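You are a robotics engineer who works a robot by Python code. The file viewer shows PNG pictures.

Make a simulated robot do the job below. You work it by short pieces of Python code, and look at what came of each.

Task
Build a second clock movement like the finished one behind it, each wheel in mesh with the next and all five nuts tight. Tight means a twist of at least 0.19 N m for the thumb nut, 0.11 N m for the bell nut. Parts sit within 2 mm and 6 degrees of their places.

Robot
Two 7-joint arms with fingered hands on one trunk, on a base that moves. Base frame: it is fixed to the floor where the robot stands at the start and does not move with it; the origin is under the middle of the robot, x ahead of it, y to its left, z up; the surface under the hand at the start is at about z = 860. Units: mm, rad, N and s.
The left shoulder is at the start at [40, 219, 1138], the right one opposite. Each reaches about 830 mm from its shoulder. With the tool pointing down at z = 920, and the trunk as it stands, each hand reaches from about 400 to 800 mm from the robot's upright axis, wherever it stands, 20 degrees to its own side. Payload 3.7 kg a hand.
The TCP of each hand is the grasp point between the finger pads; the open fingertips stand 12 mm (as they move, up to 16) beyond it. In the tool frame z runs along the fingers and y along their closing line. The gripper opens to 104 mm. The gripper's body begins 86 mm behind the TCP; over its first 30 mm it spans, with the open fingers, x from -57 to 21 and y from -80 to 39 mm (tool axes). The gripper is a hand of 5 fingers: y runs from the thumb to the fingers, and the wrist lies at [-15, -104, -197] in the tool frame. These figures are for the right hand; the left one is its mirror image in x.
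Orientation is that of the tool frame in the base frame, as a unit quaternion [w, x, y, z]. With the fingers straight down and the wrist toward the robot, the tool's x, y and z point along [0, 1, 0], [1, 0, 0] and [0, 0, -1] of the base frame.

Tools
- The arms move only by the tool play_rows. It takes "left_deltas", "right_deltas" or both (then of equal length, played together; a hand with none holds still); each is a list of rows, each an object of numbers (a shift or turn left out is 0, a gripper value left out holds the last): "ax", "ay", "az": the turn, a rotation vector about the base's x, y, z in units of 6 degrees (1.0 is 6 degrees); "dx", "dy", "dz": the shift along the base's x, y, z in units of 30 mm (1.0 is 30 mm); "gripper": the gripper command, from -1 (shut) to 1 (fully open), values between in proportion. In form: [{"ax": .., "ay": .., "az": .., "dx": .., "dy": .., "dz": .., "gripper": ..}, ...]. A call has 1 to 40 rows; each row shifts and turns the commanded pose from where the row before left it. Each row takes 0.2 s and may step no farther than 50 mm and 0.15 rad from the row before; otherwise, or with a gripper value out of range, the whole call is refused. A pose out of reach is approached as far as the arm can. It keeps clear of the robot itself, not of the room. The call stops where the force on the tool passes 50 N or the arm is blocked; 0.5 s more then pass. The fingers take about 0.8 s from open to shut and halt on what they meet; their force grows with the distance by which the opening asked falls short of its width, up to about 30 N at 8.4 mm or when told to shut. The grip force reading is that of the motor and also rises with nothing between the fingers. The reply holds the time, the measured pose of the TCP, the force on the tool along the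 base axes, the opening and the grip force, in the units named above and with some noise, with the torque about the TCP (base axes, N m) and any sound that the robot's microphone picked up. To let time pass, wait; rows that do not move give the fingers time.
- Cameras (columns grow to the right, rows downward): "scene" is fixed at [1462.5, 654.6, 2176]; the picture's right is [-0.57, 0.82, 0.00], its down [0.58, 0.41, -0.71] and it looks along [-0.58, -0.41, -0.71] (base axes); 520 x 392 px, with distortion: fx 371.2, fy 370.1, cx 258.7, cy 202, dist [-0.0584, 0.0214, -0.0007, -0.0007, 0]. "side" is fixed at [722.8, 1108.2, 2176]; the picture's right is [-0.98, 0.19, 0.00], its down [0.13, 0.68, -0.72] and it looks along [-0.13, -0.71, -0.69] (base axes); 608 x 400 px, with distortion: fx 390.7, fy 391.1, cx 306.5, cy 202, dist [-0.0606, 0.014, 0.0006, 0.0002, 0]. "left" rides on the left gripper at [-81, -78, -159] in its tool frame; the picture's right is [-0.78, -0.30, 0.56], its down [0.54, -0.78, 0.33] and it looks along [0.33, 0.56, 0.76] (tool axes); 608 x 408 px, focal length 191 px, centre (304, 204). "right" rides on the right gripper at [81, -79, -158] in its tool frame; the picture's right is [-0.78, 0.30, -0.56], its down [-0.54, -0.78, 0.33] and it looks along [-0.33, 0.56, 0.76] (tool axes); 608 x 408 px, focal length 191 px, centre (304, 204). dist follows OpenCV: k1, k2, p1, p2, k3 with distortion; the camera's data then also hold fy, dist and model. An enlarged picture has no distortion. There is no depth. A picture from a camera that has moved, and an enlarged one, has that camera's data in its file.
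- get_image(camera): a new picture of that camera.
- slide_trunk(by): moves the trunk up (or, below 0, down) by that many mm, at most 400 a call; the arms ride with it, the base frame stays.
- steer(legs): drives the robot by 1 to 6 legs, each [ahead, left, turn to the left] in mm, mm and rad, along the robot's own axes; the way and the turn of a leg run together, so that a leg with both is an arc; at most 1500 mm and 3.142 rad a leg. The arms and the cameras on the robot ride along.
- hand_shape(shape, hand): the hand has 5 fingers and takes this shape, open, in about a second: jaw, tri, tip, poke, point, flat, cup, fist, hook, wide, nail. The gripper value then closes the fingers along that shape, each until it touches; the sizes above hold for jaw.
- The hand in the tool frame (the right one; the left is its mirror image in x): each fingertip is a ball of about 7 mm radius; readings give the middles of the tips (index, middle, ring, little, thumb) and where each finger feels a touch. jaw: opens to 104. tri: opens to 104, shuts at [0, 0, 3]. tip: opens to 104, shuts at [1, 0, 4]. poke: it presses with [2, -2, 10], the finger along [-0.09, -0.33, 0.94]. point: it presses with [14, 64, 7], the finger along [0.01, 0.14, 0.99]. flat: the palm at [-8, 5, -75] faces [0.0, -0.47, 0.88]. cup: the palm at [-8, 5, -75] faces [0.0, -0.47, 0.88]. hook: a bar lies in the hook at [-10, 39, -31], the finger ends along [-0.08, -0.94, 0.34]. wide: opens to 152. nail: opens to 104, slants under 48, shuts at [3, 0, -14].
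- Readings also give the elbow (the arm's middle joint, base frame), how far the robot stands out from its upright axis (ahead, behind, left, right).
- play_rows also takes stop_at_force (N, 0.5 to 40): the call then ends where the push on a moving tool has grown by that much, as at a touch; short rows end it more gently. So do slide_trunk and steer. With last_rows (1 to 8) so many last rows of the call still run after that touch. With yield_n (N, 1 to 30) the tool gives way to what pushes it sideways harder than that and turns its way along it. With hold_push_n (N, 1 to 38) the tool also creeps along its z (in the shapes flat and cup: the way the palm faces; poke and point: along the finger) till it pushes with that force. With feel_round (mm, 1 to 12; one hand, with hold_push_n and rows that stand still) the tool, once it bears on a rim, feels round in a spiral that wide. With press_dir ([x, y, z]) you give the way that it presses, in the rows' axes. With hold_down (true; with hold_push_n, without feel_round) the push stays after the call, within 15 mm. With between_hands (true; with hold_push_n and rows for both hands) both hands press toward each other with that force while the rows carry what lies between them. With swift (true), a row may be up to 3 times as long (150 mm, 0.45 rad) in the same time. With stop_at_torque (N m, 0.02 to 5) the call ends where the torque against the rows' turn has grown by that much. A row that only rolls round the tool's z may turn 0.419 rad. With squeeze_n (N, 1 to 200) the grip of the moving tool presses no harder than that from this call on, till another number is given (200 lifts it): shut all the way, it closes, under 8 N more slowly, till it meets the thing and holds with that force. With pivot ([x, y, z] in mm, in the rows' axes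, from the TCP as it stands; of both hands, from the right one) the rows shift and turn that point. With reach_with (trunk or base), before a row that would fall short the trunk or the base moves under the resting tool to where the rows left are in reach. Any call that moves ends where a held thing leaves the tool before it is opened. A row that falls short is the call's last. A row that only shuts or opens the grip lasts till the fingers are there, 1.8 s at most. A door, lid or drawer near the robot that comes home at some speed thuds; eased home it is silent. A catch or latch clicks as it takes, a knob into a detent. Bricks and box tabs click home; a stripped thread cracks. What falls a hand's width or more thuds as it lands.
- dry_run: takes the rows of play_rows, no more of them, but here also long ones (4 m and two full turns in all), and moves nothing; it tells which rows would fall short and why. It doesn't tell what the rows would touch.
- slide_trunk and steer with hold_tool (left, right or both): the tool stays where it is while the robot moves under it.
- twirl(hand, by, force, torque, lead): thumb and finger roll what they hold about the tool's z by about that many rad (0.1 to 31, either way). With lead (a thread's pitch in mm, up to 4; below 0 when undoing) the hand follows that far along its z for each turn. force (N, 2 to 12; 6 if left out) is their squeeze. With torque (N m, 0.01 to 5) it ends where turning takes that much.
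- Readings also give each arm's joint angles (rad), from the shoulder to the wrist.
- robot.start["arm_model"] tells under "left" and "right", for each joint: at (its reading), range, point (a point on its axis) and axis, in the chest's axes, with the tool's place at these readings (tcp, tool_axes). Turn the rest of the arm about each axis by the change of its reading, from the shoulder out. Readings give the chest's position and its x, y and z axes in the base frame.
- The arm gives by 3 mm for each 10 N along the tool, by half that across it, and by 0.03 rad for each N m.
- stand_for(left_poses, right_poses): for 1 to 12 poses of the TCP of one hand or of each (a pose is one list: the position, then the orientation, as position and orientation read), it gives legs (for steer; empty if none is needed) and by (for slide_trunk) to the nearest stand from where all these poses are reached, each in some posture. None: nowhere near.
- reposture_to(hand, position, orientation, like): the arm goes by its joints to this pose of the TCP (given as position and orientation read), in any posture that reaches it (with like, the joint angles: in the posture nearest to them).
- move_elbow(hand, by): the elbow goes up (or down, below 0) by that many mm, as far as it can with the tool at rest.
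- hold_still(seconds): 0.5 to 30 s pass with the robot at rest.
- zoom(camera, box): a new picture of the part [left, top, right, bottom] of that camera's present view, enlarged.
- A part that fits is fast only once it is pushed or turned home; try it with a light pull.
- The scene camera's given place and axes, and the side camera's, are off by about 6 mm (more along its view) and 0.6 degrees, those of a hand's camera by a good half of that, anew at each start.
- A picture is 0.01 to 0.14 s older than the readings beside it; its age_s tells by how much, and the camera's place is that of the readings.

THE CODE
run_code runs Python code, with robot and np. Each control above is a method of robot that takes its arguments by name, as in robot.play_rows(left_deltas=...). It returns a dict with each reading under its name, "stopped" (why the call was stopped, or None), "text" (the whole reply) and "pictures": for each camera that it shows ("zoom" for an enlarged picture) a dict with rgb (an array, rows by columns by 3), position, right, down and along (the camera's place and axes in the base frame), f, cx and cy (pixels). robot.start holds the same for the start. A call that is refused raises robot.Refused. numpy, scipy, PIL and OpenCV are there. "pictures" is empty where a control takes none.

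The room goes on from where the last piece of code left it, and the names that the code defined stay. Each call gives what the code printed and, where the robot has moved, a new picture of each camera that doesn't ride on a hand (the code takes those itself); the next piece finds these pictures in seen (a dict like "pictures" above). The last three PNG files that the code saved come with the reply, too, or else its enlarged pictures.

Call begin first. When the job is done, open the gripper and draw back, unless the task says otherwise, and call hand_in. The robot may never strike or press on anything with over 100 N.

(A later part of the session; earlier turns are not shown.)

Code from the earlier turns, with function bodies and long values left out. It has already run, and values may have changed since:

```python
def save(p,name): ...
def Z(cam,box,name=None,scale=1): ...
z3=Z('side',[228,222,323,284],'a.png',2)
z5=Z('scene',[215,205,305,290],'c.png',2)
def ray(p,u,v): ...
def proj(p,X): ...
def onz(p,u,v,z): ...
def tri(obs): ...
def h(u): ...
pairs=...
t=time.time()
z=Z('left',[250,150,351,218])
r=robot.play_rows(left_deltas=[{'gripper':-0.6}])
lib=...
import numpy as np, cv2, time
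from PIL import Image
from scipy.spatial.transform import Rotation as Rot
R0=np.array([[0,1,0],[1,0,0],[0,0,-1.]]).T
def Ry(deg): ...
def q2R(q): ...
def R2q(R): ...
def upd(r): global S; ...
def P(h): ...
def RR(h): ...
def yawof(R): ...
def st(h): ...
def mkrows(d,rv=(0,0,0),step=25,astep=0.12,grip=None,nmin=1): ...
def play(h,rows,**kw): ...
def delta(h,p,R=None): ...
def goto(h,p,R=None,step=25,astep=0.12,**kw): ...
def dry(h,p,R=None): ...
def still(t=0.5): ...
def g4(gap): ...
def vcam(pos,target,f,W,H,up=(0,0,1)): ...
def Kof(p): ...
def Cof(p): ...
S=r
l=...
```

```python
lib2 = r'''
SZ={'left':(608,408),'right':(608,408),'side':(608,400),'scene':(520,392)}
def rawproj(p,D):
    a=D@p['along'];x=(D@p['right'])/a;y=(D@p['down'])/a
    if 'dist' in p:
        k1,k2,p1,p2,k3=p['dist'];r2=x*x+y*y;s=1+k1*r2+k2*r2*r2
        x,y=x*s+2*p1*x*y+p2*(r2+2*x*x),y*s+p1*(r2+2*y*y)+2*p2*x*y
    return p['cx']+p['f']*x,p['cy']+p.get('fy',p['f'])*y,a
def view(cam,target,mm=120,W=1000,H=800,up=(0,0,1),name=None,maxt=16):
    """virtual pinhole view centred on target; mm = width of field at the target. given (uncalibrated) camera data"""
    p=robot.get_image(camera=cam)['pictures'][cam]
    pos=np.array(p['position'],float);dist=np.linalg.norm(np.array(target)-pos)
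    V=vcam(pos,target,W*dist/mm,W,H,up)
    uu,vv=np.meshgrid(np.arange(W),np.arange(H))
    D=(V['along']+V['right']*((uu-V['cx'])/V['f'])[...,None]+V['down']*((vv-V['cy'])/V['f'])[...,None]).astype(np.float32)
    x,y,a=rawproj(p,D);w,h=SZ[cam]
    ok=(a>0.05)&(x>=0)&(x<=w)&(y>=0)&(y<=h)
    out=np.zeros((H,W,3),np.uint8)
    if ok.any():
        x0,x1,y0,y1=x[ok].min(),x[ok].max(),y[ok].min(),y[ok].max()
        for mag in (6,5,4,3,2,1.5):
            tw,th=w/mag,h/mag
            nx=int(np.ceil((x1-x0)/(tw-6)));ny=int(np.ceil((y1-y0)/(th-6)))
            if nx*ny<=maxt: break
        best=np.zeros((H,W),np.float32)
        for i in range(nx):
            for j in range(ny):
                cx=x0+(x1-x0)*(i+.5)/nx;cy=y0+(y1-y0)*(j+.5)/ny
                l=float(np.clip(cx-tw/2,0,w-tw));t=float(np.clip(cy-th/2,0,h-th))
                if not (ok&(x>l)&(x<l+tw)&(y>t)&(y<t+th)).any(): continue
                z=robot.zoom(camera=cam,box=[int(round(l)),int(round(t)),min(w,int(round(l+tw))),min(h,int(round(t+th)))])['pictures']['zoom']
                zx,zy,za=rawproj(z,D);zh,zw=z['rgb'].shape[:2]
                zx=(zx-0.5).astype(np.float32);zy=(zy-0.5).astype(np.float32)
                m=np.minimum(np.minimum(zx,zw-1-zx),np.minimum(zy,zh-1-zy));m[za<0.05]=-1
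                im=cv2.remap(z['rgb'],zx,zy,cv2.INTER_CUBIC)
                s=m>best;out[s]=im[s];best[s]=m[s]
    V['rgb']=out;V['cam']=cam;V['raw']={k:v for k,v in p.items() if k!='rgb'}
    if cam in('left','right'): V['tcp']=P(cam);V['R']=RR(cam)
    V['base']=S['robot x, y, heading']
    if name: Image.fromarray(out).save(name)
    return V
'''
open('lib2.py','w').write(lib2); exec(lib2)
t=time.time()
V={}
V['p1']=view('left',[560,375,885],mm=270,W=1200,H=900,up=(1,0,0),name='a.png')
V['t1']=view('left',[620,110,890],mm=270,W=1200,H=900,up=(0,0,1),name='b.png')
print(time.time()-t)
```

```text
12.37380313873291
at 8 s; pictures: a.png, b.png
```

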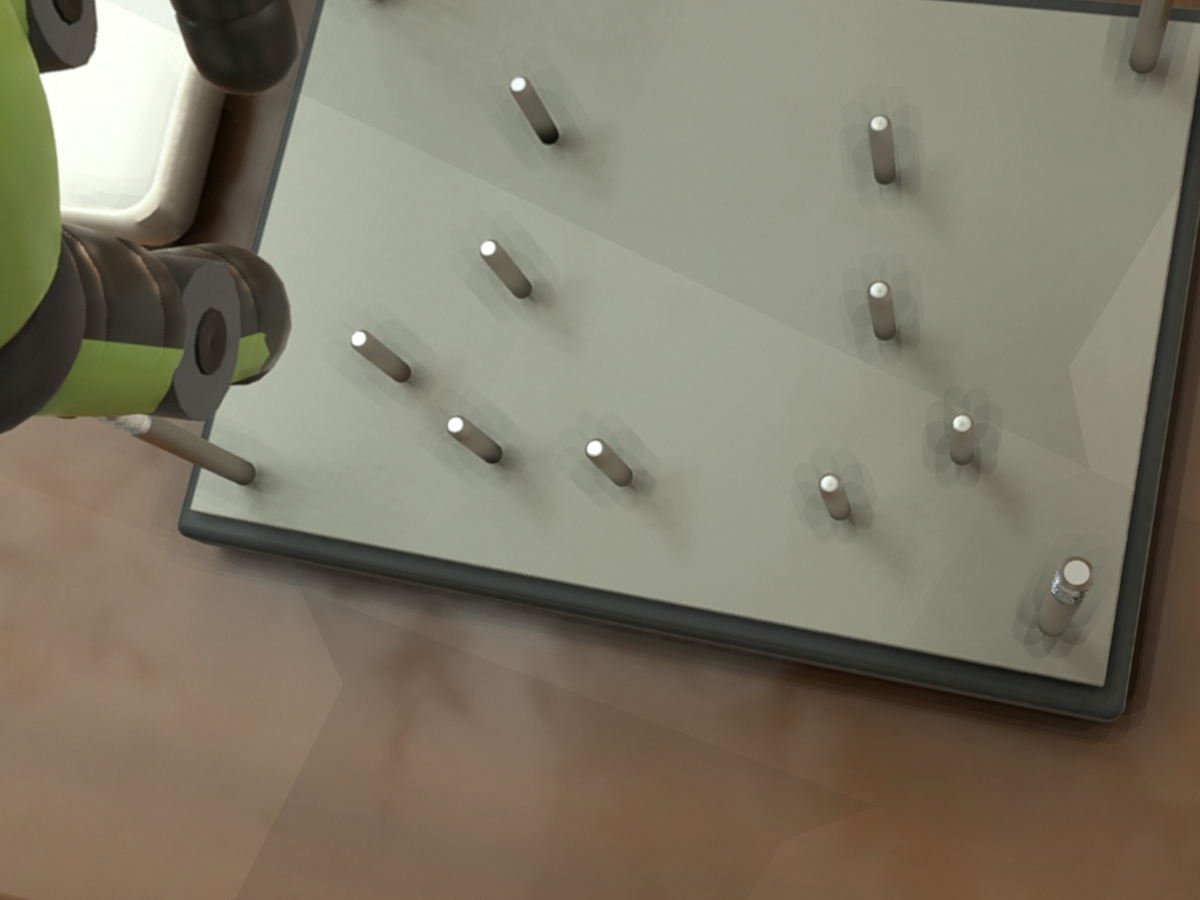

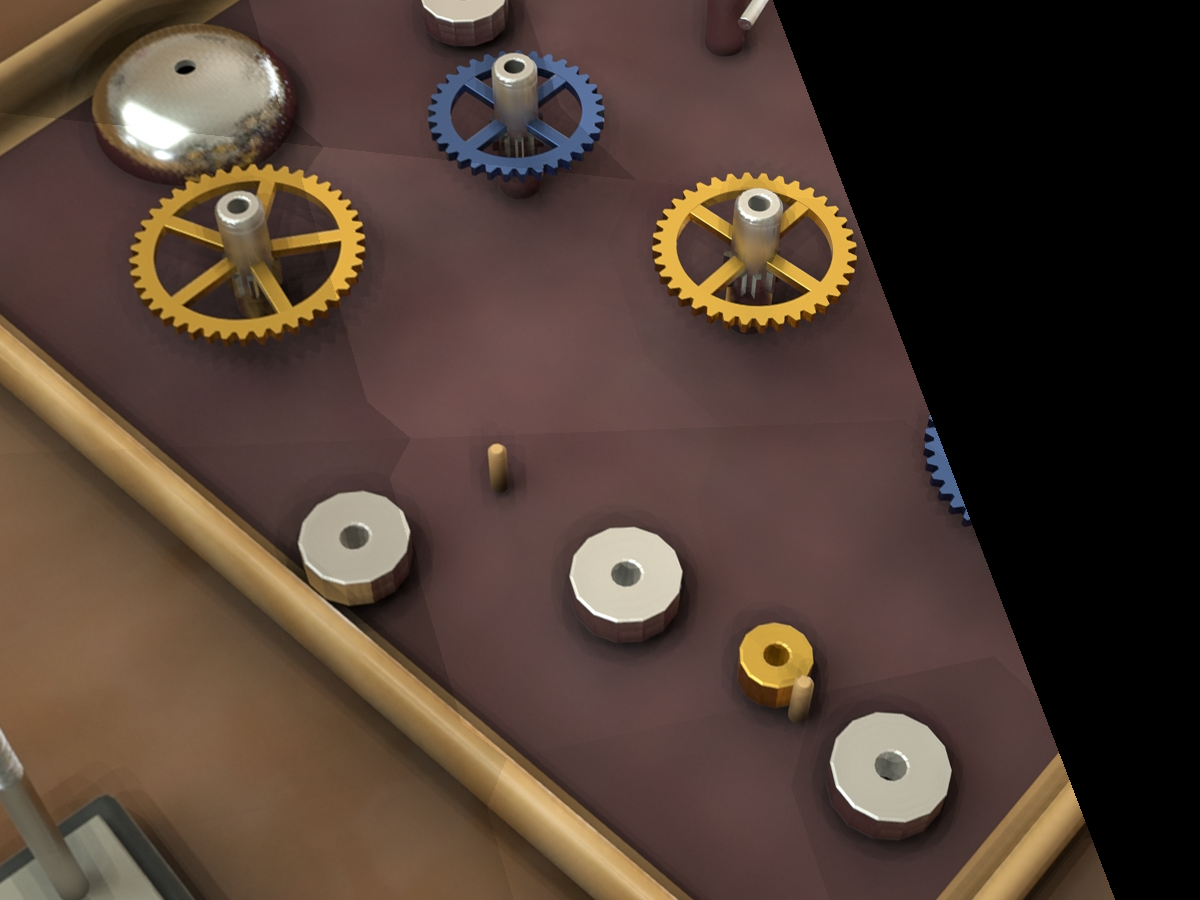

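```python
poses={'p2':([640,500,1030],0),'p3':([680,420,1040],-40),'p4':([560,540,1030],35)}
for (k,(p,y)),nm in zip(poses.items(),'abc'):
    d=dry('left',p,Ry(y)); print(d.split('\n')[0])
    if not d.startswith('every'): continue
    goto('left',p,Ry(y)); still(); st('left'); print(S['left_elbow'],S['left_joint angles'],S['robot x, y, heading'],S['chest position'])
    V[k]=view('left',[580,375,900],mm=300,W=1200,H=900,up=(1,0,0),name=nm+'.png')
```

```text
every row is in reach
left p [ 638.9  501.1 1028.8] yaw 0.2 zaxis [-0.001, 0.001, -1.0] F [0.43, -0.1, -0.08] T [-0.01, -0.01, 0.01] gap 21.5 gf 0.0 t 10.9
[250.7, 437.8, 1225.7] [-1.126, 2.332, 0.883, 0.77, 2.126, -0.92, -0.182] [-3.4, 2.7, 0.0] [-4.8, 14.1, 1137.7]
left hand would fall short: row 3, 4, 5, 6 (row 3: joint 1, 5 at its end (1 is at the shoulder); short by 8.0 mm and 0.052 rad; no clear posture reaches the last pose from here; it does with the base 100.0 mm ahead and 0.0 to the left; it does with the tool turned by [0.401, -0.332, 0.0] rad about the base axes; with reach_with the robot looks for a place from which the rows are in reach)
every row is in reach
left p [ 561.2  538.9 1030.5] yaw 35.0 zaxis [0.007, 0.001, -1.0] F [-0.03, -0.05, -0.22] T [0.03, -0.02, 0.0] gap 21.5 gf 0.1 t 13.1
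[178.4, 468.1, 1275.4] [-0.712, 2.208, 0.456, 1.3, 1.628, -0.901, 0.864] [-3.4, 2.7, 0.0] [-5.8, 15.5, 1139.4]
at 13 s; pictures: scene, side, a.png, c.png
```

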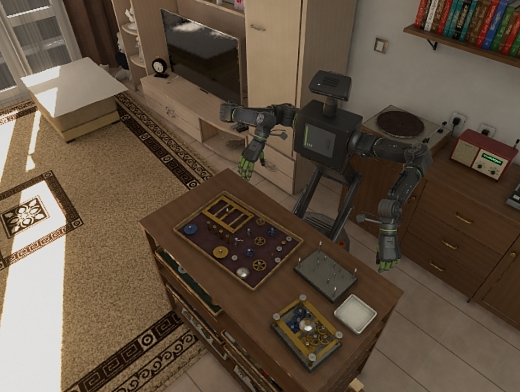

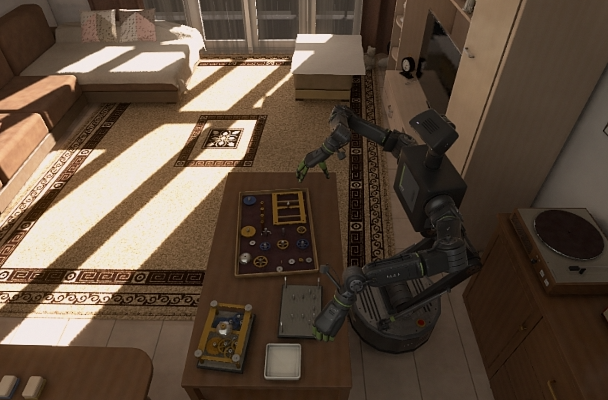

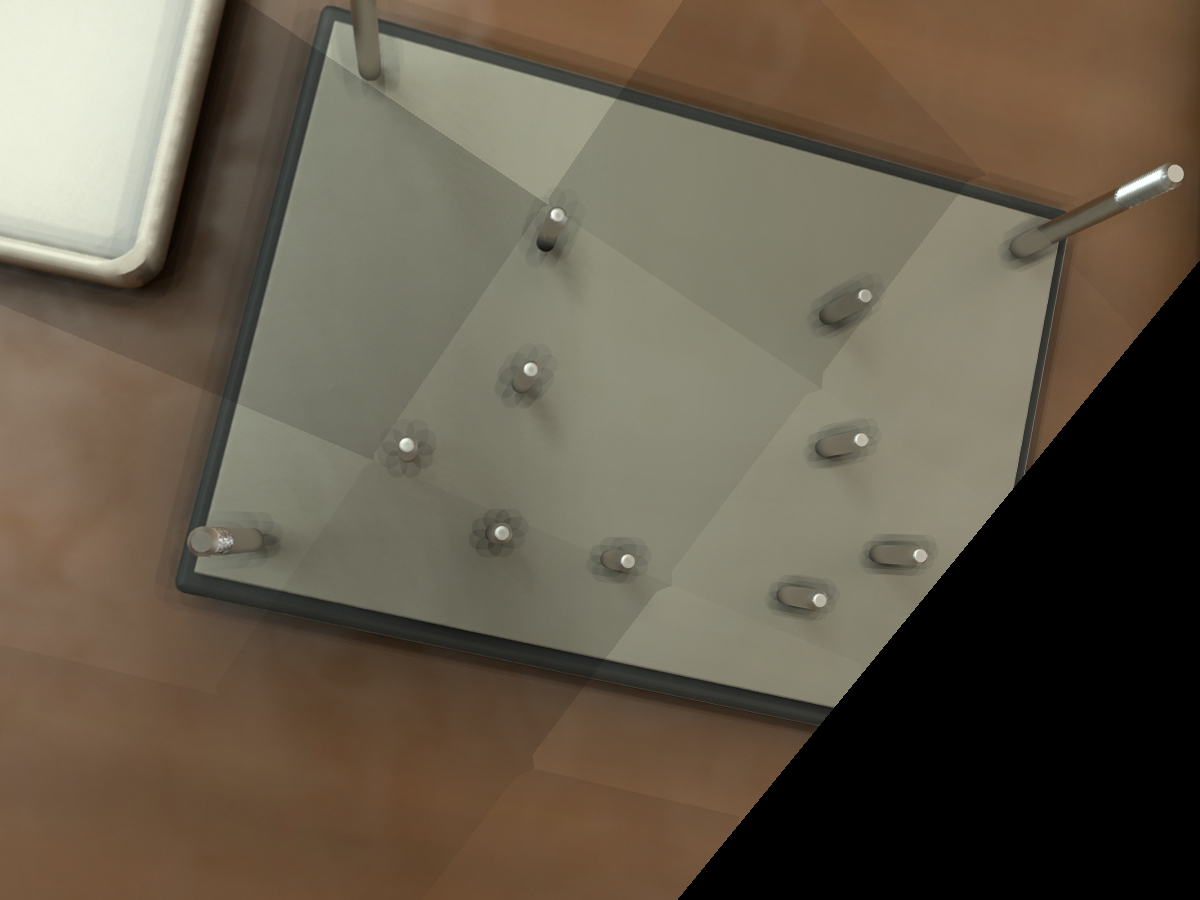

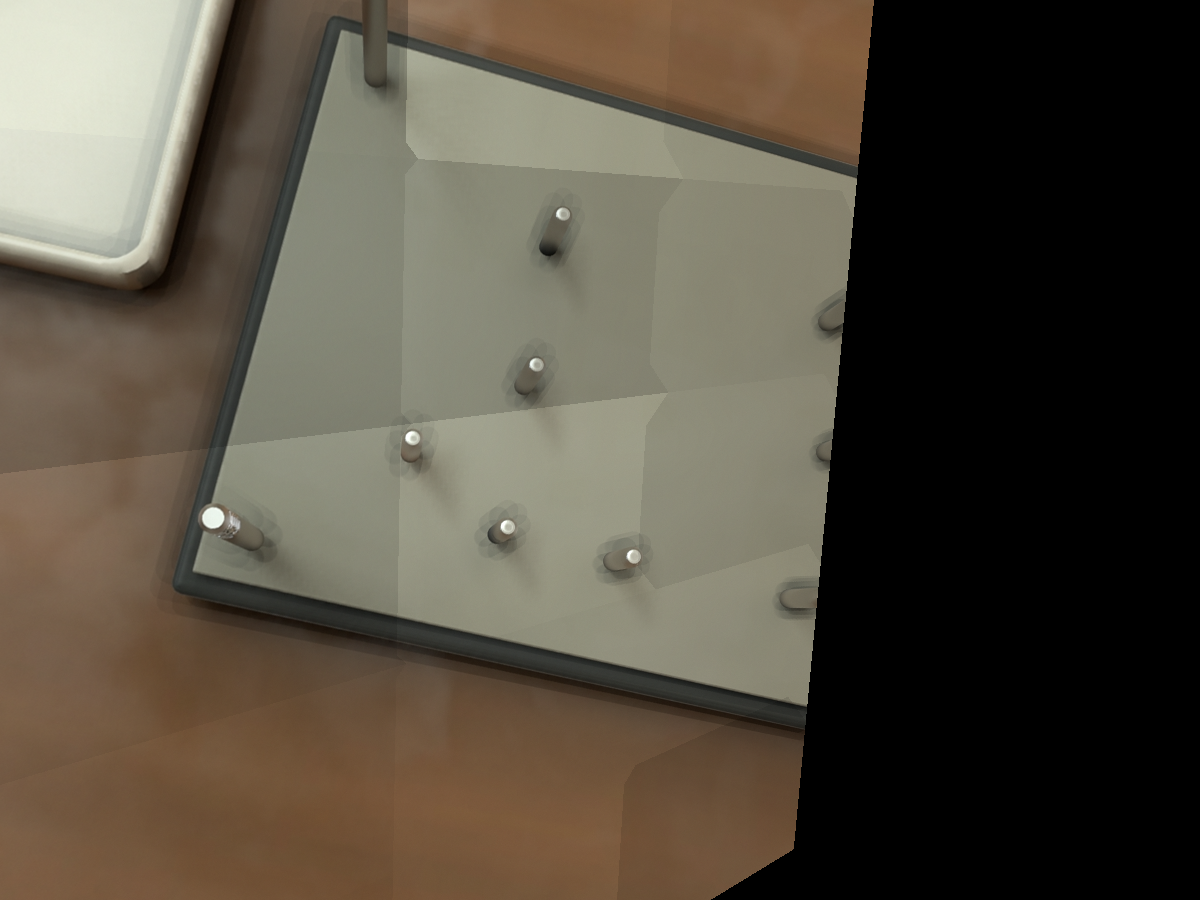

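```python
lib3=r'''
from scipy import ndimage as ndi
from scipy.optimize import least_squares
def blob(v,u0,v0,rad,dark=False):
    g=v['rgb'].astype(np.float32).mean(2)
    if dark: g=255-g
    w=int(rad*2.2)+2;u=int(round(u0));y=int(round(v0))
    if u-w<0 or y-w<0 or u+w>=g.shape[1] or y+w>=g.shape[0]: return None
    c=g[y-w:y+w+1,u-w:u+w+1]
    if (v['rgb'][y-w:y+w+1,u-w:u+w+1].sum(2)==0).sum()>20 and not dark: return None
    s=ndi.gaussian_filter(c,rad*0.4);yy,xx=np.mgrid[-w:w+1,-w:w+1];s2=np.where(xx*xx+yy*yy<(rad*1.2)**2,s,-1)
    j,i=np.unravel_index(s2.argmax(),s.shape)
    rr=np.hypot(xx-(i-w),yy-(j-w))
    hi=np.percentile(c[rr<rad*0.7],40);lo=np.percentile(c[(rr>rad*1.25)&(rr<rad*1.7)],80)
    m=c>(hi+lo)/2;lab,n=ndi.label(m);m=ndi.binary_fill_holes(lab==lab[j,i])
    wt=np.clip((c-lo)/(hi-lo+1e-6),0,1)*ndi.binary_dilation(m,iterations=1);wt[ndi.binary_erosion(m)]=1
    return (u+(wt*xx).sum()/wt.sum(),y+(wt*yy).sum()/wt.sum(),np.sqrt(m.sum()/np.pi),hi-lo)
'''
open('lib3.py','w').write(lib3); exec(lib3)
OBS={}
cl={'p1':dict(G1=(518,84),G2=(488,247),G3=(358,339),G4=(455,425),AN=(594,448),B1=(879,123),B2=(879,290),B3=(961,423),FL=(829,483),Q2=(1076,572)),
'p2':dict(G1=(557,214),G2=(530,369),G3=(406,444),G4=(501,533),AN=(627,561),B1=(865,296),B2=(861,440),B3=(920,555),FL=(819,600),Q1=(1175,173)),
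'p4':dict(G1=(563,214),G2=(536,364),G3=(412,438),G4=(507,526),AN=(633,556),Q3=(212,517))}
for k,d in cl.items():
    for n,(u,v) in d.items():
        b=blob(V[k],u,v,11 if n[0]=='Q' else 7); print(k,n,np.array(b) if b else None)
        OBS[k,n]=b[:2] if b else (u,v)
X={}
for n in 'G1 G2 G3 G4 AN B1 B2 B3 FL'.split():
    X[n],e=tri([(V[k],*OBS[k,m]) for k,m in OBS if m==n]); print(n,X[n],e)
poses={'p5':([520,420,1010],-30),'p6':([660,440,1010],25),'p7':([600,330,1010],-45),'p8':([560,420,1010],70)}
for k,(p,y) in poses.items(): print(k,dry('left',p,Ry(y)).split('\n')[0])
```

```text
p1 G1 [517.64  83.71   6.63 105.67]
p1 G2 [487.52 247.63   6.86  98.  ]
p1 G3 [358.08 338.11   6.75  92.33]
p1 G4 [454.84 424.17   7.18 118.67]
p1 AN [594.04 447.68   7.16 109.  ]
p1 B1 [877.93 122.77   6.89  76.67]
p1 B2 [877.25 289.09   6.86  80.47]
p1 B3 [959.01 421.22   5.67  50.33]
p1 FL [828.08 482.58   7.09  85.13]
p1 Q2 [1076.23  572.18   12.18   57.13]
p2 G1 [556.8  214.49   6.46  72.93]
p2 G2 [530.07 368.8    6.68  76.13]
p2 G3 [406.   444.18   6.84  88.53]
p2 G4 [501.37 532.35   7.05  70.27]
p2 AN [627.39 560.53   6.98  63.6 ]
p2 B1 [864.53 295.22   6.56  51.  ]
p2 B2 [860.8  439.25   6.7   62.67]
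p2 B3 [919.79 555.01   6.63  66.67]
p2 FL [819.25 599.64   6.75  67.4 ]
p2 Q1 None
p4 G1 [562.31 213.44   6.48  58.27]
p4 G2 [535.84 364.1    6.65  58.6 ]
p4 G3 [411.82 437.31   6.7   89.4 ]
p4 G4 [507.16 526.37   7.    72.87]
p4 AN [633.14 555.88   6.82  68.4 ]
p4 Q3 [212.78 517.38  10.63 110.33]
G1 [635.65 387.02 914.8 ] [0.69, 0.73, 0.29]
G2 [598.17 393.26 914.78] [0.55, 0.69, 0.32]
G3 [579.85 421.99 915.01] [0.45, 0.64, 0.33]
G4 [559.54 399.76 914.69] [0.42, 0.69, 0.39]
AN [552.95 369.84 914.24] [0.47, 0.73, 0.38]
B1 [619.01 309.71 913.42] [0.75, 0.75]
B2 [582.87 311.32 913.36] [0.7, 0.7]
B3 [554.35 296.66 913.65] [0.72, 0.72]
FL [543.5  322.53 913.04] [0.62, 0.62]
p5 every row is in reach
p6 every row is in reach
p7 every row is in reach
p8 every row is in reach
at 13 s; pictures: scene, side
```

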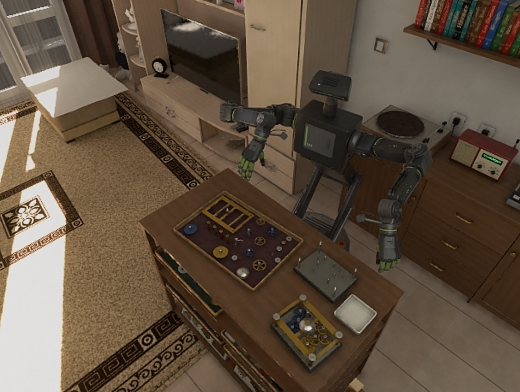

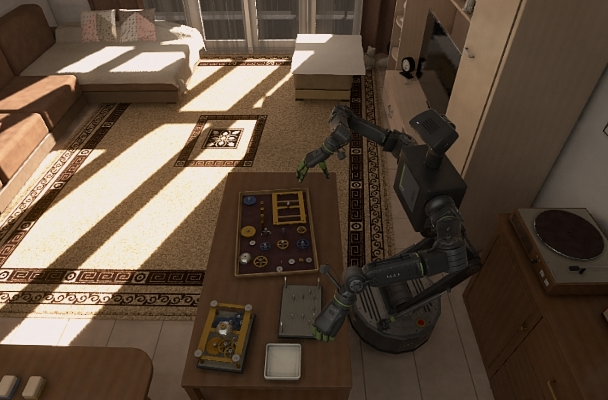

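```python
poses={'p8':([560,420,1020],70),'p6':([660,440,1020],25),'p5':([520,420,1020],-30),'p7':([600,330,1020],-45)}
ims=[]
for k,(p,y) in poses.items():
    d=dry('left',p,Ry(y)); print(d.split('\n')[0])
    if not d.startswith('every'): continue
    goto('left',p,Ry(y)); still(); st('left')
    V[k]=view('left',[590,370,915],mm=300,W=1200,H=900,up=(1,0,0))
    im=V[k]['rgb'].copy()
    for n in X:
        u,v=proj(V[k],X[n]); cv2.circle(im,(int(u),int(v)),18,(255,0,0),2)
    ims.append(cv2.resize(im,(600,450),interpolation=cv2.INTER_AREA))
while len(ims)<4: ims.append(ims[0]*0)
Image.fromarray(np.vstack([np.hstack(ims[:2]),np.hstack(ims[2:])])).save('a.png')
```

```text
every row is in reach
left p [ 561.2  418.4 1019.9] yaw 69.7 zaxis [0.003, -0.007, -1.0] F [-0.19, 0.45, -0.18] T [0.0, -0.03, 0.0] gap 21.5 gf 0.0 t 15.8
every row is in reach
left p [ 658.7  441.6 1020. ] yaw 25.2 zaxis [-0.003, 0.007, -1.0] F [0.09, -0.03, 0.0] T [-0.02, -0.01, -0.02] gap 21.5 gf 0.2 t 18.7
every row is in reach
left p [ 520.7  419.7 1017.9] yaw -29.7 zaxis [-0.0, -0.007, -1.0] F [-0.35, 0.02, -0.24] T [-0.03, -0.01, -0.01] gap 21.5 gf 0.1 t 21.5
every row is in reach
left p [ 600.7  328.2 1020.2] yaw -45.0 zaxis [0.006, 0.002, -1.0] F [0.05, 0.33, -0.14] T [-0.02, 0.02, -0.01] gap 21.5 gf 0.1 t 23.4
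at 23 s; pictures: scene, side, a.png
```

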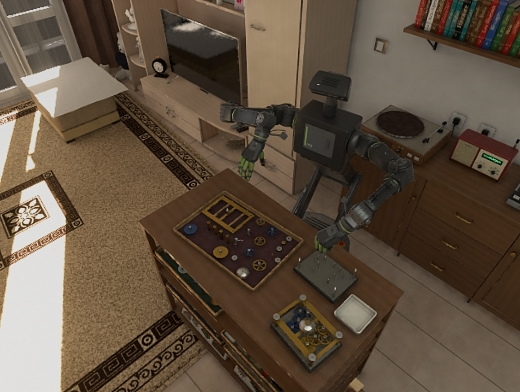

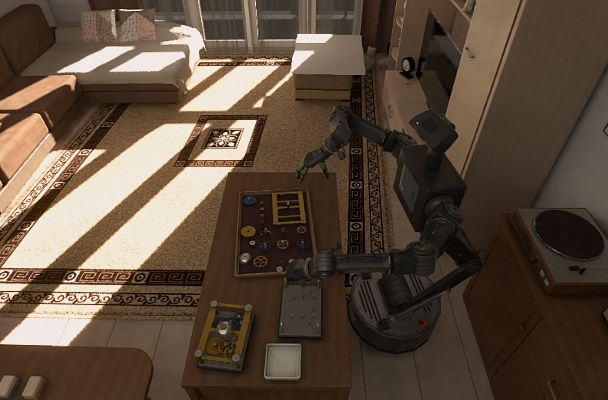

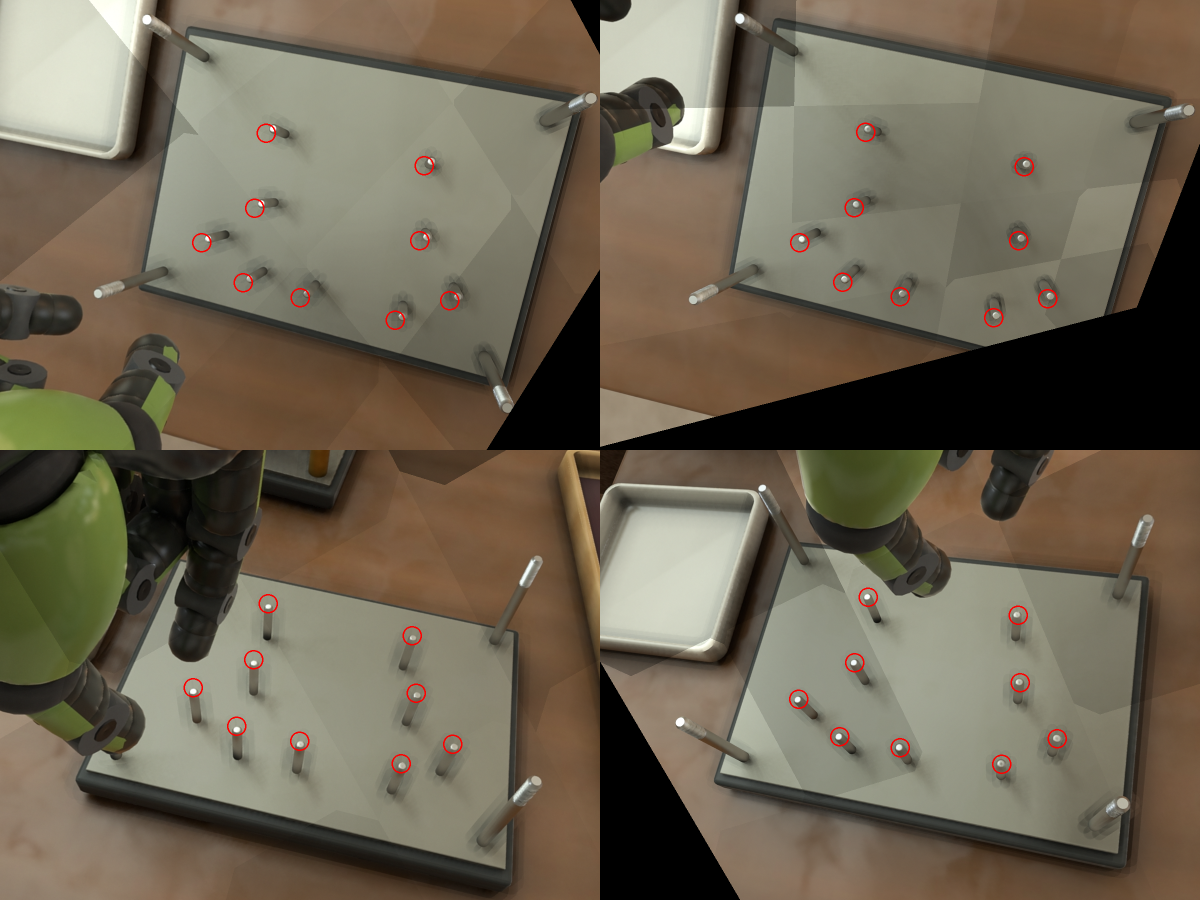

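```python
lib4=r'''
CAL={'left':np.zeros(6),'right':np.zeros(6),'side':np.zeros(6),'scene':np.zeros(6)}
def cal(v,c=None):
    """calibrated copy of a virtual view"""
    if c is None: c=CAL[v['cam']]
    C=Cof(v['raw']);M=C.T@Rot.from_rotvec(c[:3]*1e-3).as_matrix()@np.linalg.inv(C.T)
    o=dict(v);o['position']=v['position']+C.T@c[3:6]
    for k in('right','down','along'): o[k]=M@v[k]
    return o
def ba(OBS,X,cams,V,prior=(8,8,8,4,4,4),verbose=True):
    names=sorted({n for k,n in OBS});keys=sorted({k for k,n in OBS})
    def un(x):
        c={cm:x[6*i:6*i+6] for i,cm in enumerate(cams)};p=x[6*len(cams):].reshape(-1,3)
        return c,dict(zip(names,p))
    def res(x):
        c,p=un(x);cv={k:cal(V[k],c.get(V[k]['cam'])) for k in keys};r=[]
        for (k,n),uv in OBS.items():
            d=np.linalg.norm(p[n]-cv[k]['position'])
            r+=list((proj(cv[k],p[n])-uv)*d/cv[k]['f']/(0.15 if V[k]['cam'] in('left','right') else 0.3))
        for cm in cams: r+=list(c[cm]/np.array(prior)/(1 if cm in('left','right') else 3))
        return np.array(r)
    x0=np.concatenate([CAL[c] for c in cams]+[X[n] for n in names])
    s=least_squares(res,x0,loss='soft_l1');c,p=un(s.x)
    r=res(s.x)[:2*len(OBS)].reshape(-1,2)
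    if verbose:
        for k in keys:
            e=np.array([r[i] for i,(kk,n) in enumerate(OBS) if kk==k])*(0.15 if V[k]['cam'] in('left','right') else 0.3); print(k,len(e),'mean',e.mean(0),'sd',e.std(0))
        cov=np.linalg.inv(s.jac.T@s.jac)
        for i,cm in enumerate(cams): print(cm,c[cm],'+-',np.sqrt(np.diag(cov))[6*i:6*i+6])
    return c,p
'''
open('lib4.py','w').write(lib4); exec(lib4)
cl={'p8':dict(Q4=(147,20),Q1=(591,99),Q3=(98,293),Q2=(506,408),G1=(272,128),B1=(430,161),G3=(207,238)),'p6':dict(Q4=(139,19),Q1=(589,110),Q3=(93,300),G1=(267,129),G3=(201,239)),
'p5':dict(Q1=(537,109),Q2=(536,331),G1=(268,156),G3=(193,241)),'p7':dict(Q4=(162,38),Q1=(547,69),Q3=(80,272),Q2=(523,353),G1=(267,147),G3=(198,249))}
for k,d in cl.items():
    for n,(u,v) in d.items():
        b=blob(V[k],2*u+.5,2*v+.5,9 if n[0]=='Q' else 6.5); print(k,n,np.array(b) if b else None,(2*u,2*v))
        OBS[k,n]=b[:2] if b and np.hypot(b[0]-2*u,b[1]-2*v)<4 else (2*u+.5,2*v+.5)
for n in 'Q1 Q2 Q3 Q4'.split():
    X[n],e=tri([(V[k],*OBS[k,m]) for k,m in OBS if m==n]); print(n,X[n],e)
c,p=ba(OBS,X,['left'],V); CAL.update(c); X.update(p)
for k in ['p5','p6','p7','p8']:
    for n in 'G1 G2 G3 G4 AN B1 B2 B3 FL'.split():
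        u,v=proj(cal(V[k]),X[n]); b=blob(V[k],u,v,6.5)
        if b and np.hypot(b[0]-u,b[1]-v)<4 and 5<b[2]<8: OBS[k,n]=b[:2]
c,p=ba(OBS,X,['left'],V); CAL.update(c); X.update(p)
for n in X: print(n,X[n])
```

```text
p8 Q4 [293.26  38.82   9.2   84.  ] (294, 40)
p8 Q1 None (1182, 198)
p8 Q3 [195.61 586.76   8.12  70.73] (196, 586)
p8 Q2 None (1012, 816)
p8 G1 [545.66 256.51   6.   110.  ] (544, 256)
p8 B1 [861.94 322.02   6.68  75.73] (860, 322)
p8 G3 [415.64 476.35   5.53 112.07] (414, 476)
p6 Q4 [279.13  36.89   9.69 147.8 ] (278, 38)
p6 Q1 [1177.29  220.03   10.62   57.93] (1178, 220)
p6 Q3 [189.6  598.12   9.47  45.8 ] (186, 600)
p6 G1 [533.06 256.02   4.89  48.8 ] (534, 258)
p6 G3 [402.57 477.54   5.61 115.  ] (402, 478)
p5 Q1 [1061.22  229.43    7.74   27.33] (1074, 218)
p5 Q2 [1072.15  661.2     9.54   64.8 ] (1072, 662)
p5 G1 [535.93 312.55   4.95 101.07] (536, 312)
p5 G3 [385.89 482.3    5.7   97.  ] (386, 482)
p7 Q4 [324.05  75.75   6.93 126.53] (324, 76)
p7 Q1 [1079.83  149.8     7.2   -16.67] (1094, 138)
p7 Q3 [159.88 543.51   8.87 122.33] (160, 544)
p7 Q2 [1044.92  706.3    11.14   64.  ] (1046, 706)
p7 G1 [533.66 293.19   5.35 104.33] (534, 294)
p7 G3 [394.56 498.61   5.53 108.  ] (396, 498)
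Q1 [641.64 251.12 952.12] [1.38, 2.24, 0.04, 0.42, 1.81]
Q2 [518.71 278.48 951.78] [0.72, 1.95, 0.23, 1.35]
Q3 [558.41 460.14 953.59] [0.78, 1.74, 0.25, 1.85]
Q4 [682.69 433.89 952.26] [1.98, 0.51, 1.91]
p1 10 mean [0.23 0.24] sd [0.34 0.26]
p2 10 mean [-0.19 -0.13] sd [0.23 0.11]
p4 6 mean [0.2  0.14] sd [0.15 0.1 ]
p5 4 mean [-0.16 -0.15] sd [0.4  0.11]
p6 5 mean [0.2  0.43] sd [0.19 0.27]
p7 6 mean [ 0.02 -0.07] sd [0.19 0.07]
p8 7 mean [-0.31 -0.22] sd [0.17 0.22]
left [ -5.14   2.42  -6.8  -10.25  -7.4   -9.79] +- [1.69 1.5  1.36 5.26 3.39 7.14]
p1 10 mean [0.37 0.26] sd [0.34 0.22]
p2 10 mean [-0.23 -0.15] sd [0.23 0.11]
p4 6 mean [0.16 0.11] sd [0.1  0.09]
p5 4 mean [-0.16 -0.25] sd [0.45 0.15]
p6 6 mean [0.21 0.45] sd [0.19 0.25]
p7 8 mean [-0.03 -0.11] sd [0.23 0.15]
p8 9 mean [-0.23 -0.18] sd [0.12 0.26]
left [ -7.36   3.29  -5.32 -11.88  -9.05 -11.62] +- [1.68 1.41 1.28 4.98 3.16 6.79]
G1 [639.48 387.64 928.21]
G2 [601.24 393.57 929.07]
G3 [582.54 422.78 928.27]
G4 [561.97 400.02 930.79]
AN [555.69 369.65 929.66]
B1 [622.61 309.13 929.13]
B2 [585.68 311.16 931.4 ]
B3 [557.23 296.3  931.97]
FL [546.18 322.09 931.29]
Q1 [644.53 251.45 969.43]
Q2 [520.62 278.72 971.83]
Q3 [559.77 461.13 970.77]
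Q4 [683.94 434.92 970.14]
at 23 s; pictures: none, as the robot has not moved
```

```python
CAL['left']=np.zeros(6)
for n in X: X[n][2]-=17
c,p=ba(OBS,X,['left'],V,prior=(8,8,8,1,1,1),verbose=False); CAL.update(c); X.update(p); print(c)
def tilt(rx,ry): return Rot.from_rotvec(np.radians([rx,ry,0])).as_matrix()
poses={'p9':([560,400,1040],tilt(0,-25)@Ry(0)),'p10':([560,420,1040],tilt(-25,0)@Ry(0)),'p11':([560,420,1040],tilt(22,0)@Ry(0)),'p12':([540,420,1040],tilt(0,18)@Ry(0))}
ims=[]
for k,(p,R) in poses.items():
    d=dry('left',p,R); print(d.split('\n')[0])
    if not d.startswith('every'): continue
    goto('left',p,R); still(); st('left')
    V[k]=view('left',[595,360,925],mm=320,W=1200,H=900,up=(1,0,0))
    im=V[k]['rgb'].copy()
    for n in X:
        u,v=proj(cal(V[k]),X[n]); cv2.circle(im,(int(u),int(v)),18,(255,0,0),2)
    ims.append(cv2.resize(im,(600,450),interpolation=cv2.INTER_AREA))
while len(ims)<4: ims.append(ims[0]*0)
Image.fromarray(np.vstack([np.hstack(ims[:2]),np.hstack(ims[2:])])).save('a.png')
```

```text
{'left': array([-5.74,  2.73, -6.23, -2.85, -3.18,  0.49])}
every row is in reach
left p [ 557.9  402.3 1041.7] yaw -0.4 zaxis [0.42, -0.002, -0.908] F [0.15, 0.11, -0.4] T [0.0, 0.01, 0.03] gap 21.5 gf 0.1 t 26.0
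every row is in reach
left p [ 562.5  419.7 1040.3] yaw -0.1 zaxis [0.001, -0.421, -0.907] F [-0.18, 0.03, 0.33] T [-0.03, 0.02, 0.01] gap 21.5 gf 0.1 t 28.2
every row is in reach
left p [ 558.5  419.3 1040.6] yaw 0.1 zaxis [-0.0, 0.369, -0.929] F [-0.25, 0.1, 0.11] T [0.01, 0.02, 0.02] gap 21.5 gf 0.0 t 30.7
every row is in reach
left p [ 540.3  419.2 1040.2] yaw 0.1 zaxis [-0.307, 0.005, -0.952] F [0.22, -0.32, -0.14] T [0.02, -0.02, 0.0] gap 21.5 gf 0.0 t 32.5
at 33 s; pictures: scene, side, a.png
```

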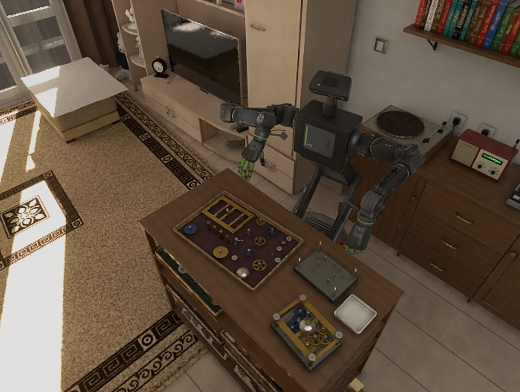

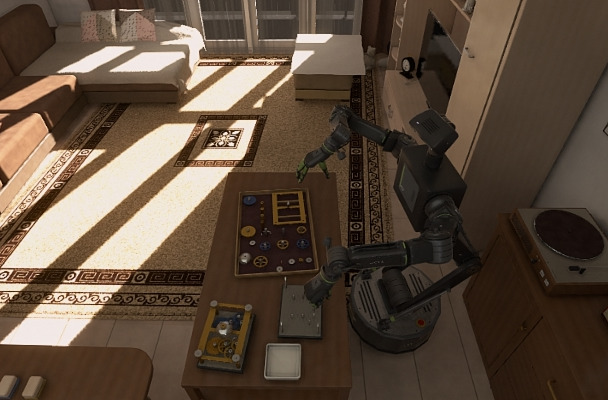

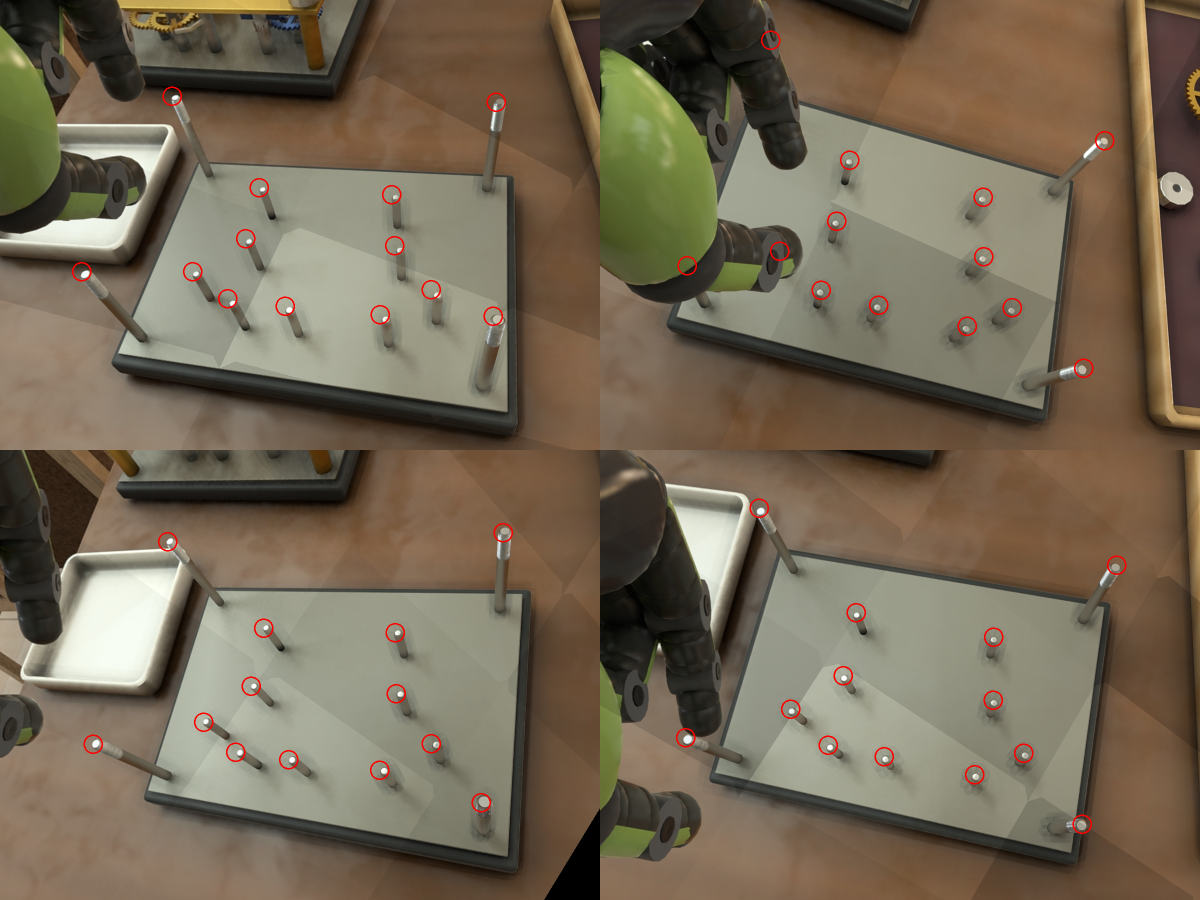

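```python
lib5=r'''
PINS='G1 G2 G3 G4 AN B1 B2 B3 FL'.split();POSTS=['Q1','Q2','Q3','Q4']
def circ3(c,r,n=48,ax=(0,0,1)):
    ax=np.array(ax,float);ax/=np.linalg.norm(ax);e1=np.cross([0,1,0],ax);e1/=np.linalg.norm(e1);e2=np.cross(ax,e1)
    t=np.arange(n)*2*np.pi/n
    return np.array(c)+r*(np.outer(np.cos(t),e1)+np.outer(np.sin(t),e2))
def samp(g,uv): return ndi.map_coordinates(g,[uv[...,1],uv[...,0]],order=1,mode='nearest')
def disc(v,c,r,search=14,sign=1,dr=0.35):
    """find horizontal disc (radius r mm) near 3D point c in calibrated view v; returns pixel centre, score"""
    if 'g' not in v: v['g']=ndi.gaussian_filter(v['rgb'].astype(np.float32).mean(2),0.7)
    g=v['g'];c0=proj(v,c);H,W=g.shape
    if not(10<c0[0]<W-10 and 10<c0[1]<H-10): return None,0
    a=proj(v,circ3(c,r-dr,24))-c0;b=proj(v,circ3(c,r+dr,24))-c0
    best=c0
    for s,stp in((search,1),(1.5,0.25)):
        gr=np.arange(-s,s+1e-6,stp);G=np.stack(np.meshgrid(gr,gr),-1).reshape(-1,1,2)+best
        d=sign*(samp(g,G+a)-samp(g,G+b));sc=(np.sign(d)*np.sqrt(np.abs(d))).mean(1)
        best=G[sc.argmax(),0]
    return best,float(sc.max())
def crops(items,name,w=24,k=3,cols=13):
    T=[]
    for v,uv,lab in items:
        c=cv2.getRectSubPix(v['rgb'],(2*w+1,2*w+1),(float(uv[0]),float(uv[1])));c=cv2.resize(c,None,fx=k,fy=k,interpolation=cv2.INTER_CUBIC)
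        m=c.shape[0]//2;cv2.circle(c,(m,m),2,(255,0,0),-1);cv2.putText(c,lab,(1,10),0,0.35,(255,255,0),1);T.append(c)
    while len(T)%cols: T.append(T[0]*0)
    Image.fromarray(np.vstack([np.hstack(T[i:i+cols]) for i in range(0,len(T),cols)])).save(name)
'''
open('lib5.py','w').write(lib5); exec(lib5)
def detect_all(keys,search=14,thr=5):
    items=[]
    for k in keys:
        v=cal(V[k])
        for n in PINS+POSTS:
            uv,sc=disc(v,X[n],2.25 if n[0]=='Q' else 1.6,search)
            OBS.pop((k,n),None)
            if uv is not None and sc>thr: OBS[k,n]=uv
            items.append((v,uv if uv is not None else (0,0),'%s %s %.1f'%(k,n,sc)))
    return items
keys=[k for k in V if k[0]=='p']
items=detect_all(keys); crops(items,'a.png',w=15,k=3)
```

```text
at 33 s; pictures: a.png
```

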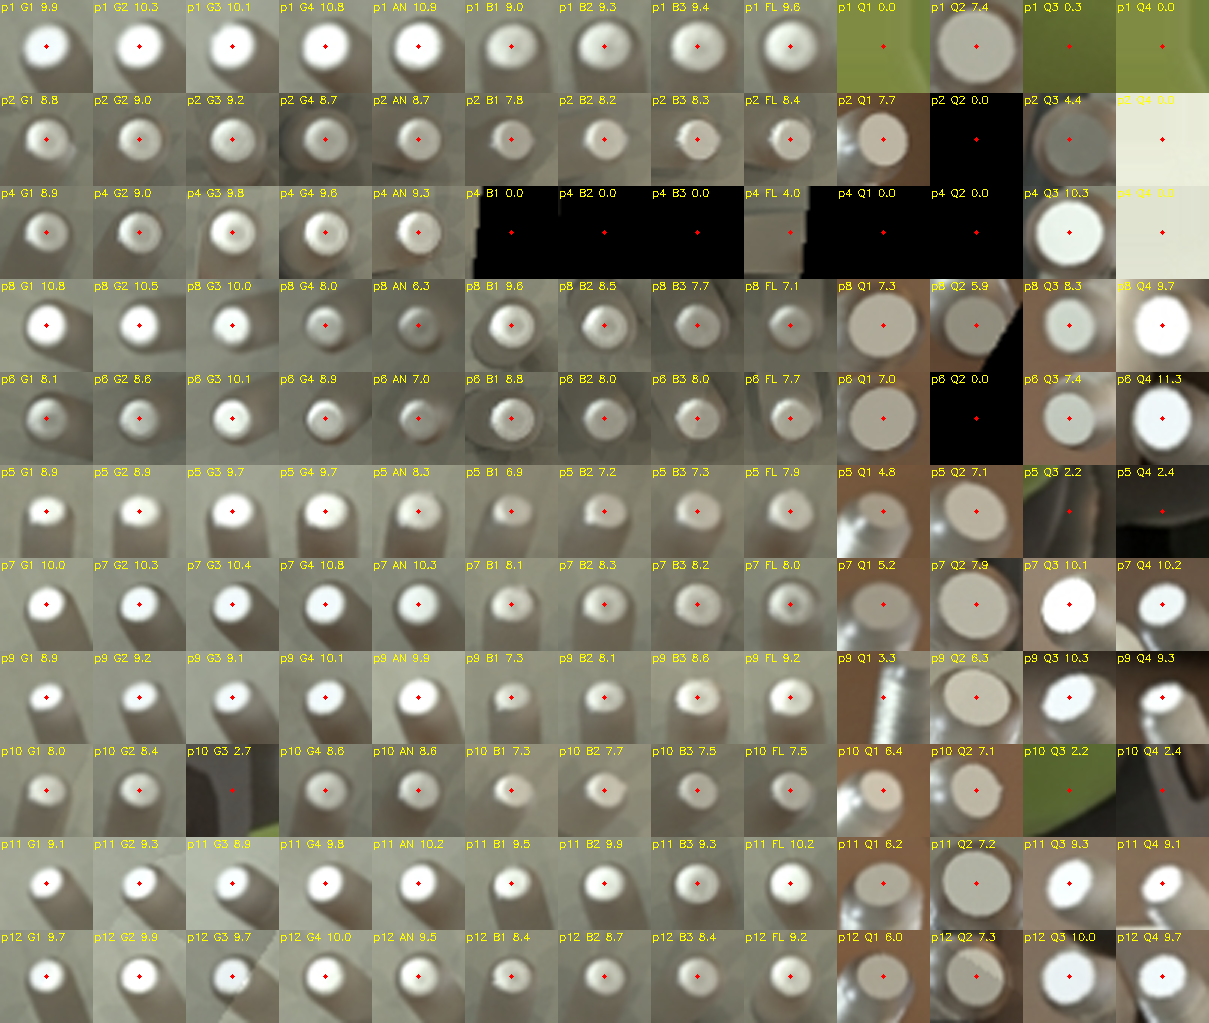

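```python
c,p=ba(OBS,X,['left'],V,prior=(8,8,8,3,3,3)); CAL.update(c); X.update(p)
for n in X: print(n,X[n])
for k in keys:
    v=V[k]; print(k,(v['position']-v['tcp'])@v['R'], np.round(Rot.from_matrix((Cof(V['p1']['raw'])@V['p1']['R']).T@(Cof(v['raw'])@v['R'])).as_rotvec()*1000,1))
```

```text
p1 10 mean [0.99 0.82] sd [0.08 0.09]
p10 10 mean [-0.07 -0.27] sd [0.08 0.07]
p11 13 mean [-0.17  0.41] sd [0.12 0.18]
p12 13 mean [ 0.09 -1.33] sd [0.18 0.13]
p2 10 mean [-0.03 -0.31] sd [0.09 0.12]
p4 6 mean [0.28 0.15] sd [0.1  0.04]
p5 10 mean [-0.46  0.09] sd [0.12 0.08]
p6 12 mean [0.63 0.4 ] sd [0.04 0.11]
p7 13 mean [ 0.26 -0.01] sd [0.11 0.1 ]
p8 13 mean [-0.1  -0.09] sd [0.07 0.18]
p9 12 mean [-1.52 -0.08] sd [0.1  0.11]
left [-1.18  0.52 -6.69 -1.16 -1.3   1.45] +- [0.9  0.97 0.76 0.31 0.29 0.14]
G1 [639.44 387.32 910.19]
G2 [601.31 393.42 910.06]
G3 [582.6  422.5  909.86]
G4 [562.03 399.81 909.9 ]
AN [555.5  369.41 909.95]
B1 [622.51 308.87 910.49]
B2 [585.99 310.19 910.32]
B3 [557.19 294.95 910.26]
FL [546.05 321.3  910.18]
Q1 [643.97 251.81 953.14]
Q2 [520.49 278.24 953.03]
Q3 [559.79 461.09 951.99]
Q4 [683.37 434.18 952.8 ]
p1 [ -80.6   -80.15 -159.57] [ 0.  0. -0.]
p2 [ -81.33  -81.37 -159.5 ] [-0.4  1.  -1.2]
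p4 [ -80.82  -80.52 -159.83] [-0.9 -0.2  1.7]
p8 [ -80.72  -79.5  -159.29] [-0.3 -0.6  0.5]
p6 [ -80.89  -78.4  -159.1 ] [-1.3  0.7  0.6]
p5 [ -82.66  -79.66 -159.62] [-1.1 -0.1  1.8]
p7 [ -81.59  -80.07 -160.14] [-5.9  0.1  0.9]
p9 [ -81.9   -80.   -160.12] [-2.3  4.2  0.9]
p10 [ -80.71  -80.69 -159.59] [-2.   2.2  1.3]
p11 [ -81.14  -79.95 -158.3 ] [-2.5  0.3 -0.7]
p12 [ -80.98  -81.24 -156.06] [-0.9  1.2 -1.2]
at 33 s; pictures: none, as the robot has not moved
```

```python
Cm0=Cof(V['p1']['raw'])@V['p1']['R']   # camera axes in tool frame
def from_tcp(v):
    o=dict(v);C=Cof(v['raw']);Cn=Cm0@v['R'].T;M=Cn.T@np.linalg.inv(C.T)
    o['position']=v['tcp']+v['R']@np.array([-81,-80,-159.5])
    for k in('right','down','along'): o[k]=M@v[k]
    o['raw']=dict(v['raw'],right=Cn[0],down=Cn[1],along=Cn[2],position=o['position'])
    return o
V2={k:from_tcp(V[k]) for k in keys}
c2,p2=ba(OBS,X,['left'],V2,prior=(8,8,8,3,3,3))
for n in p2: print(n,p2[n])
```

```text
p1 10 mean [ 0.18 -0.2 ] sd [0.09 0.03]
p10 10 mean [-0.7   0.14] sd [0.06 0.11]
p11 13 mean [-0.08  0.3 ] sd [0.05 0.07]
p12 13 mean [0.09 0.23] sd [0.14 0.13]
p2 10 mean [ 0.26 -0.07] sd [0.38 0.06]
p4 6 mean [0.03 0.13] sd [0.04 0.1 ]
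p5 10 mean [ 0.17 -0.82] sd [0.23 0.09]
p6 12 mean [ 0.12 -1.61] sd [0.07 0.13]
p7 13 mean [-0.7  -0.06] sd [0.09 0.08]
p8 13 mean [-0.23  0.12] sd [0.13 0.15]
p9 12 mean [0.26 0.01] sd [0.11 0.08]
left [-5.78  2.68 -1.51  0.07 -3.3   2.26] +- [0.76 0.9  0.63 0.26 0.28 0.14]
AN [556.55 368.82 908.62]
B1 [623.66 307.86 908.57]
B2 [586.98 309.28 908.58]
B3 [558.04 294.03 908.63]
FL [546.96 320.54 908.64]
G1 [640.67 386.55 908.82]
G2 [602.53 392.78 908.76]
G3 [583.78 422.01 908.72]
G4 [563.18 399.28 908.75]
Q1 [644.8  250.44 952.08]
Q2 [521.31 277.19 951.42]
Q3 [561.13 460.37 951.66]
Q4 [684.72 433.21 951.9 ]
at 33 s; pictures: none, as the robot has not moved
```

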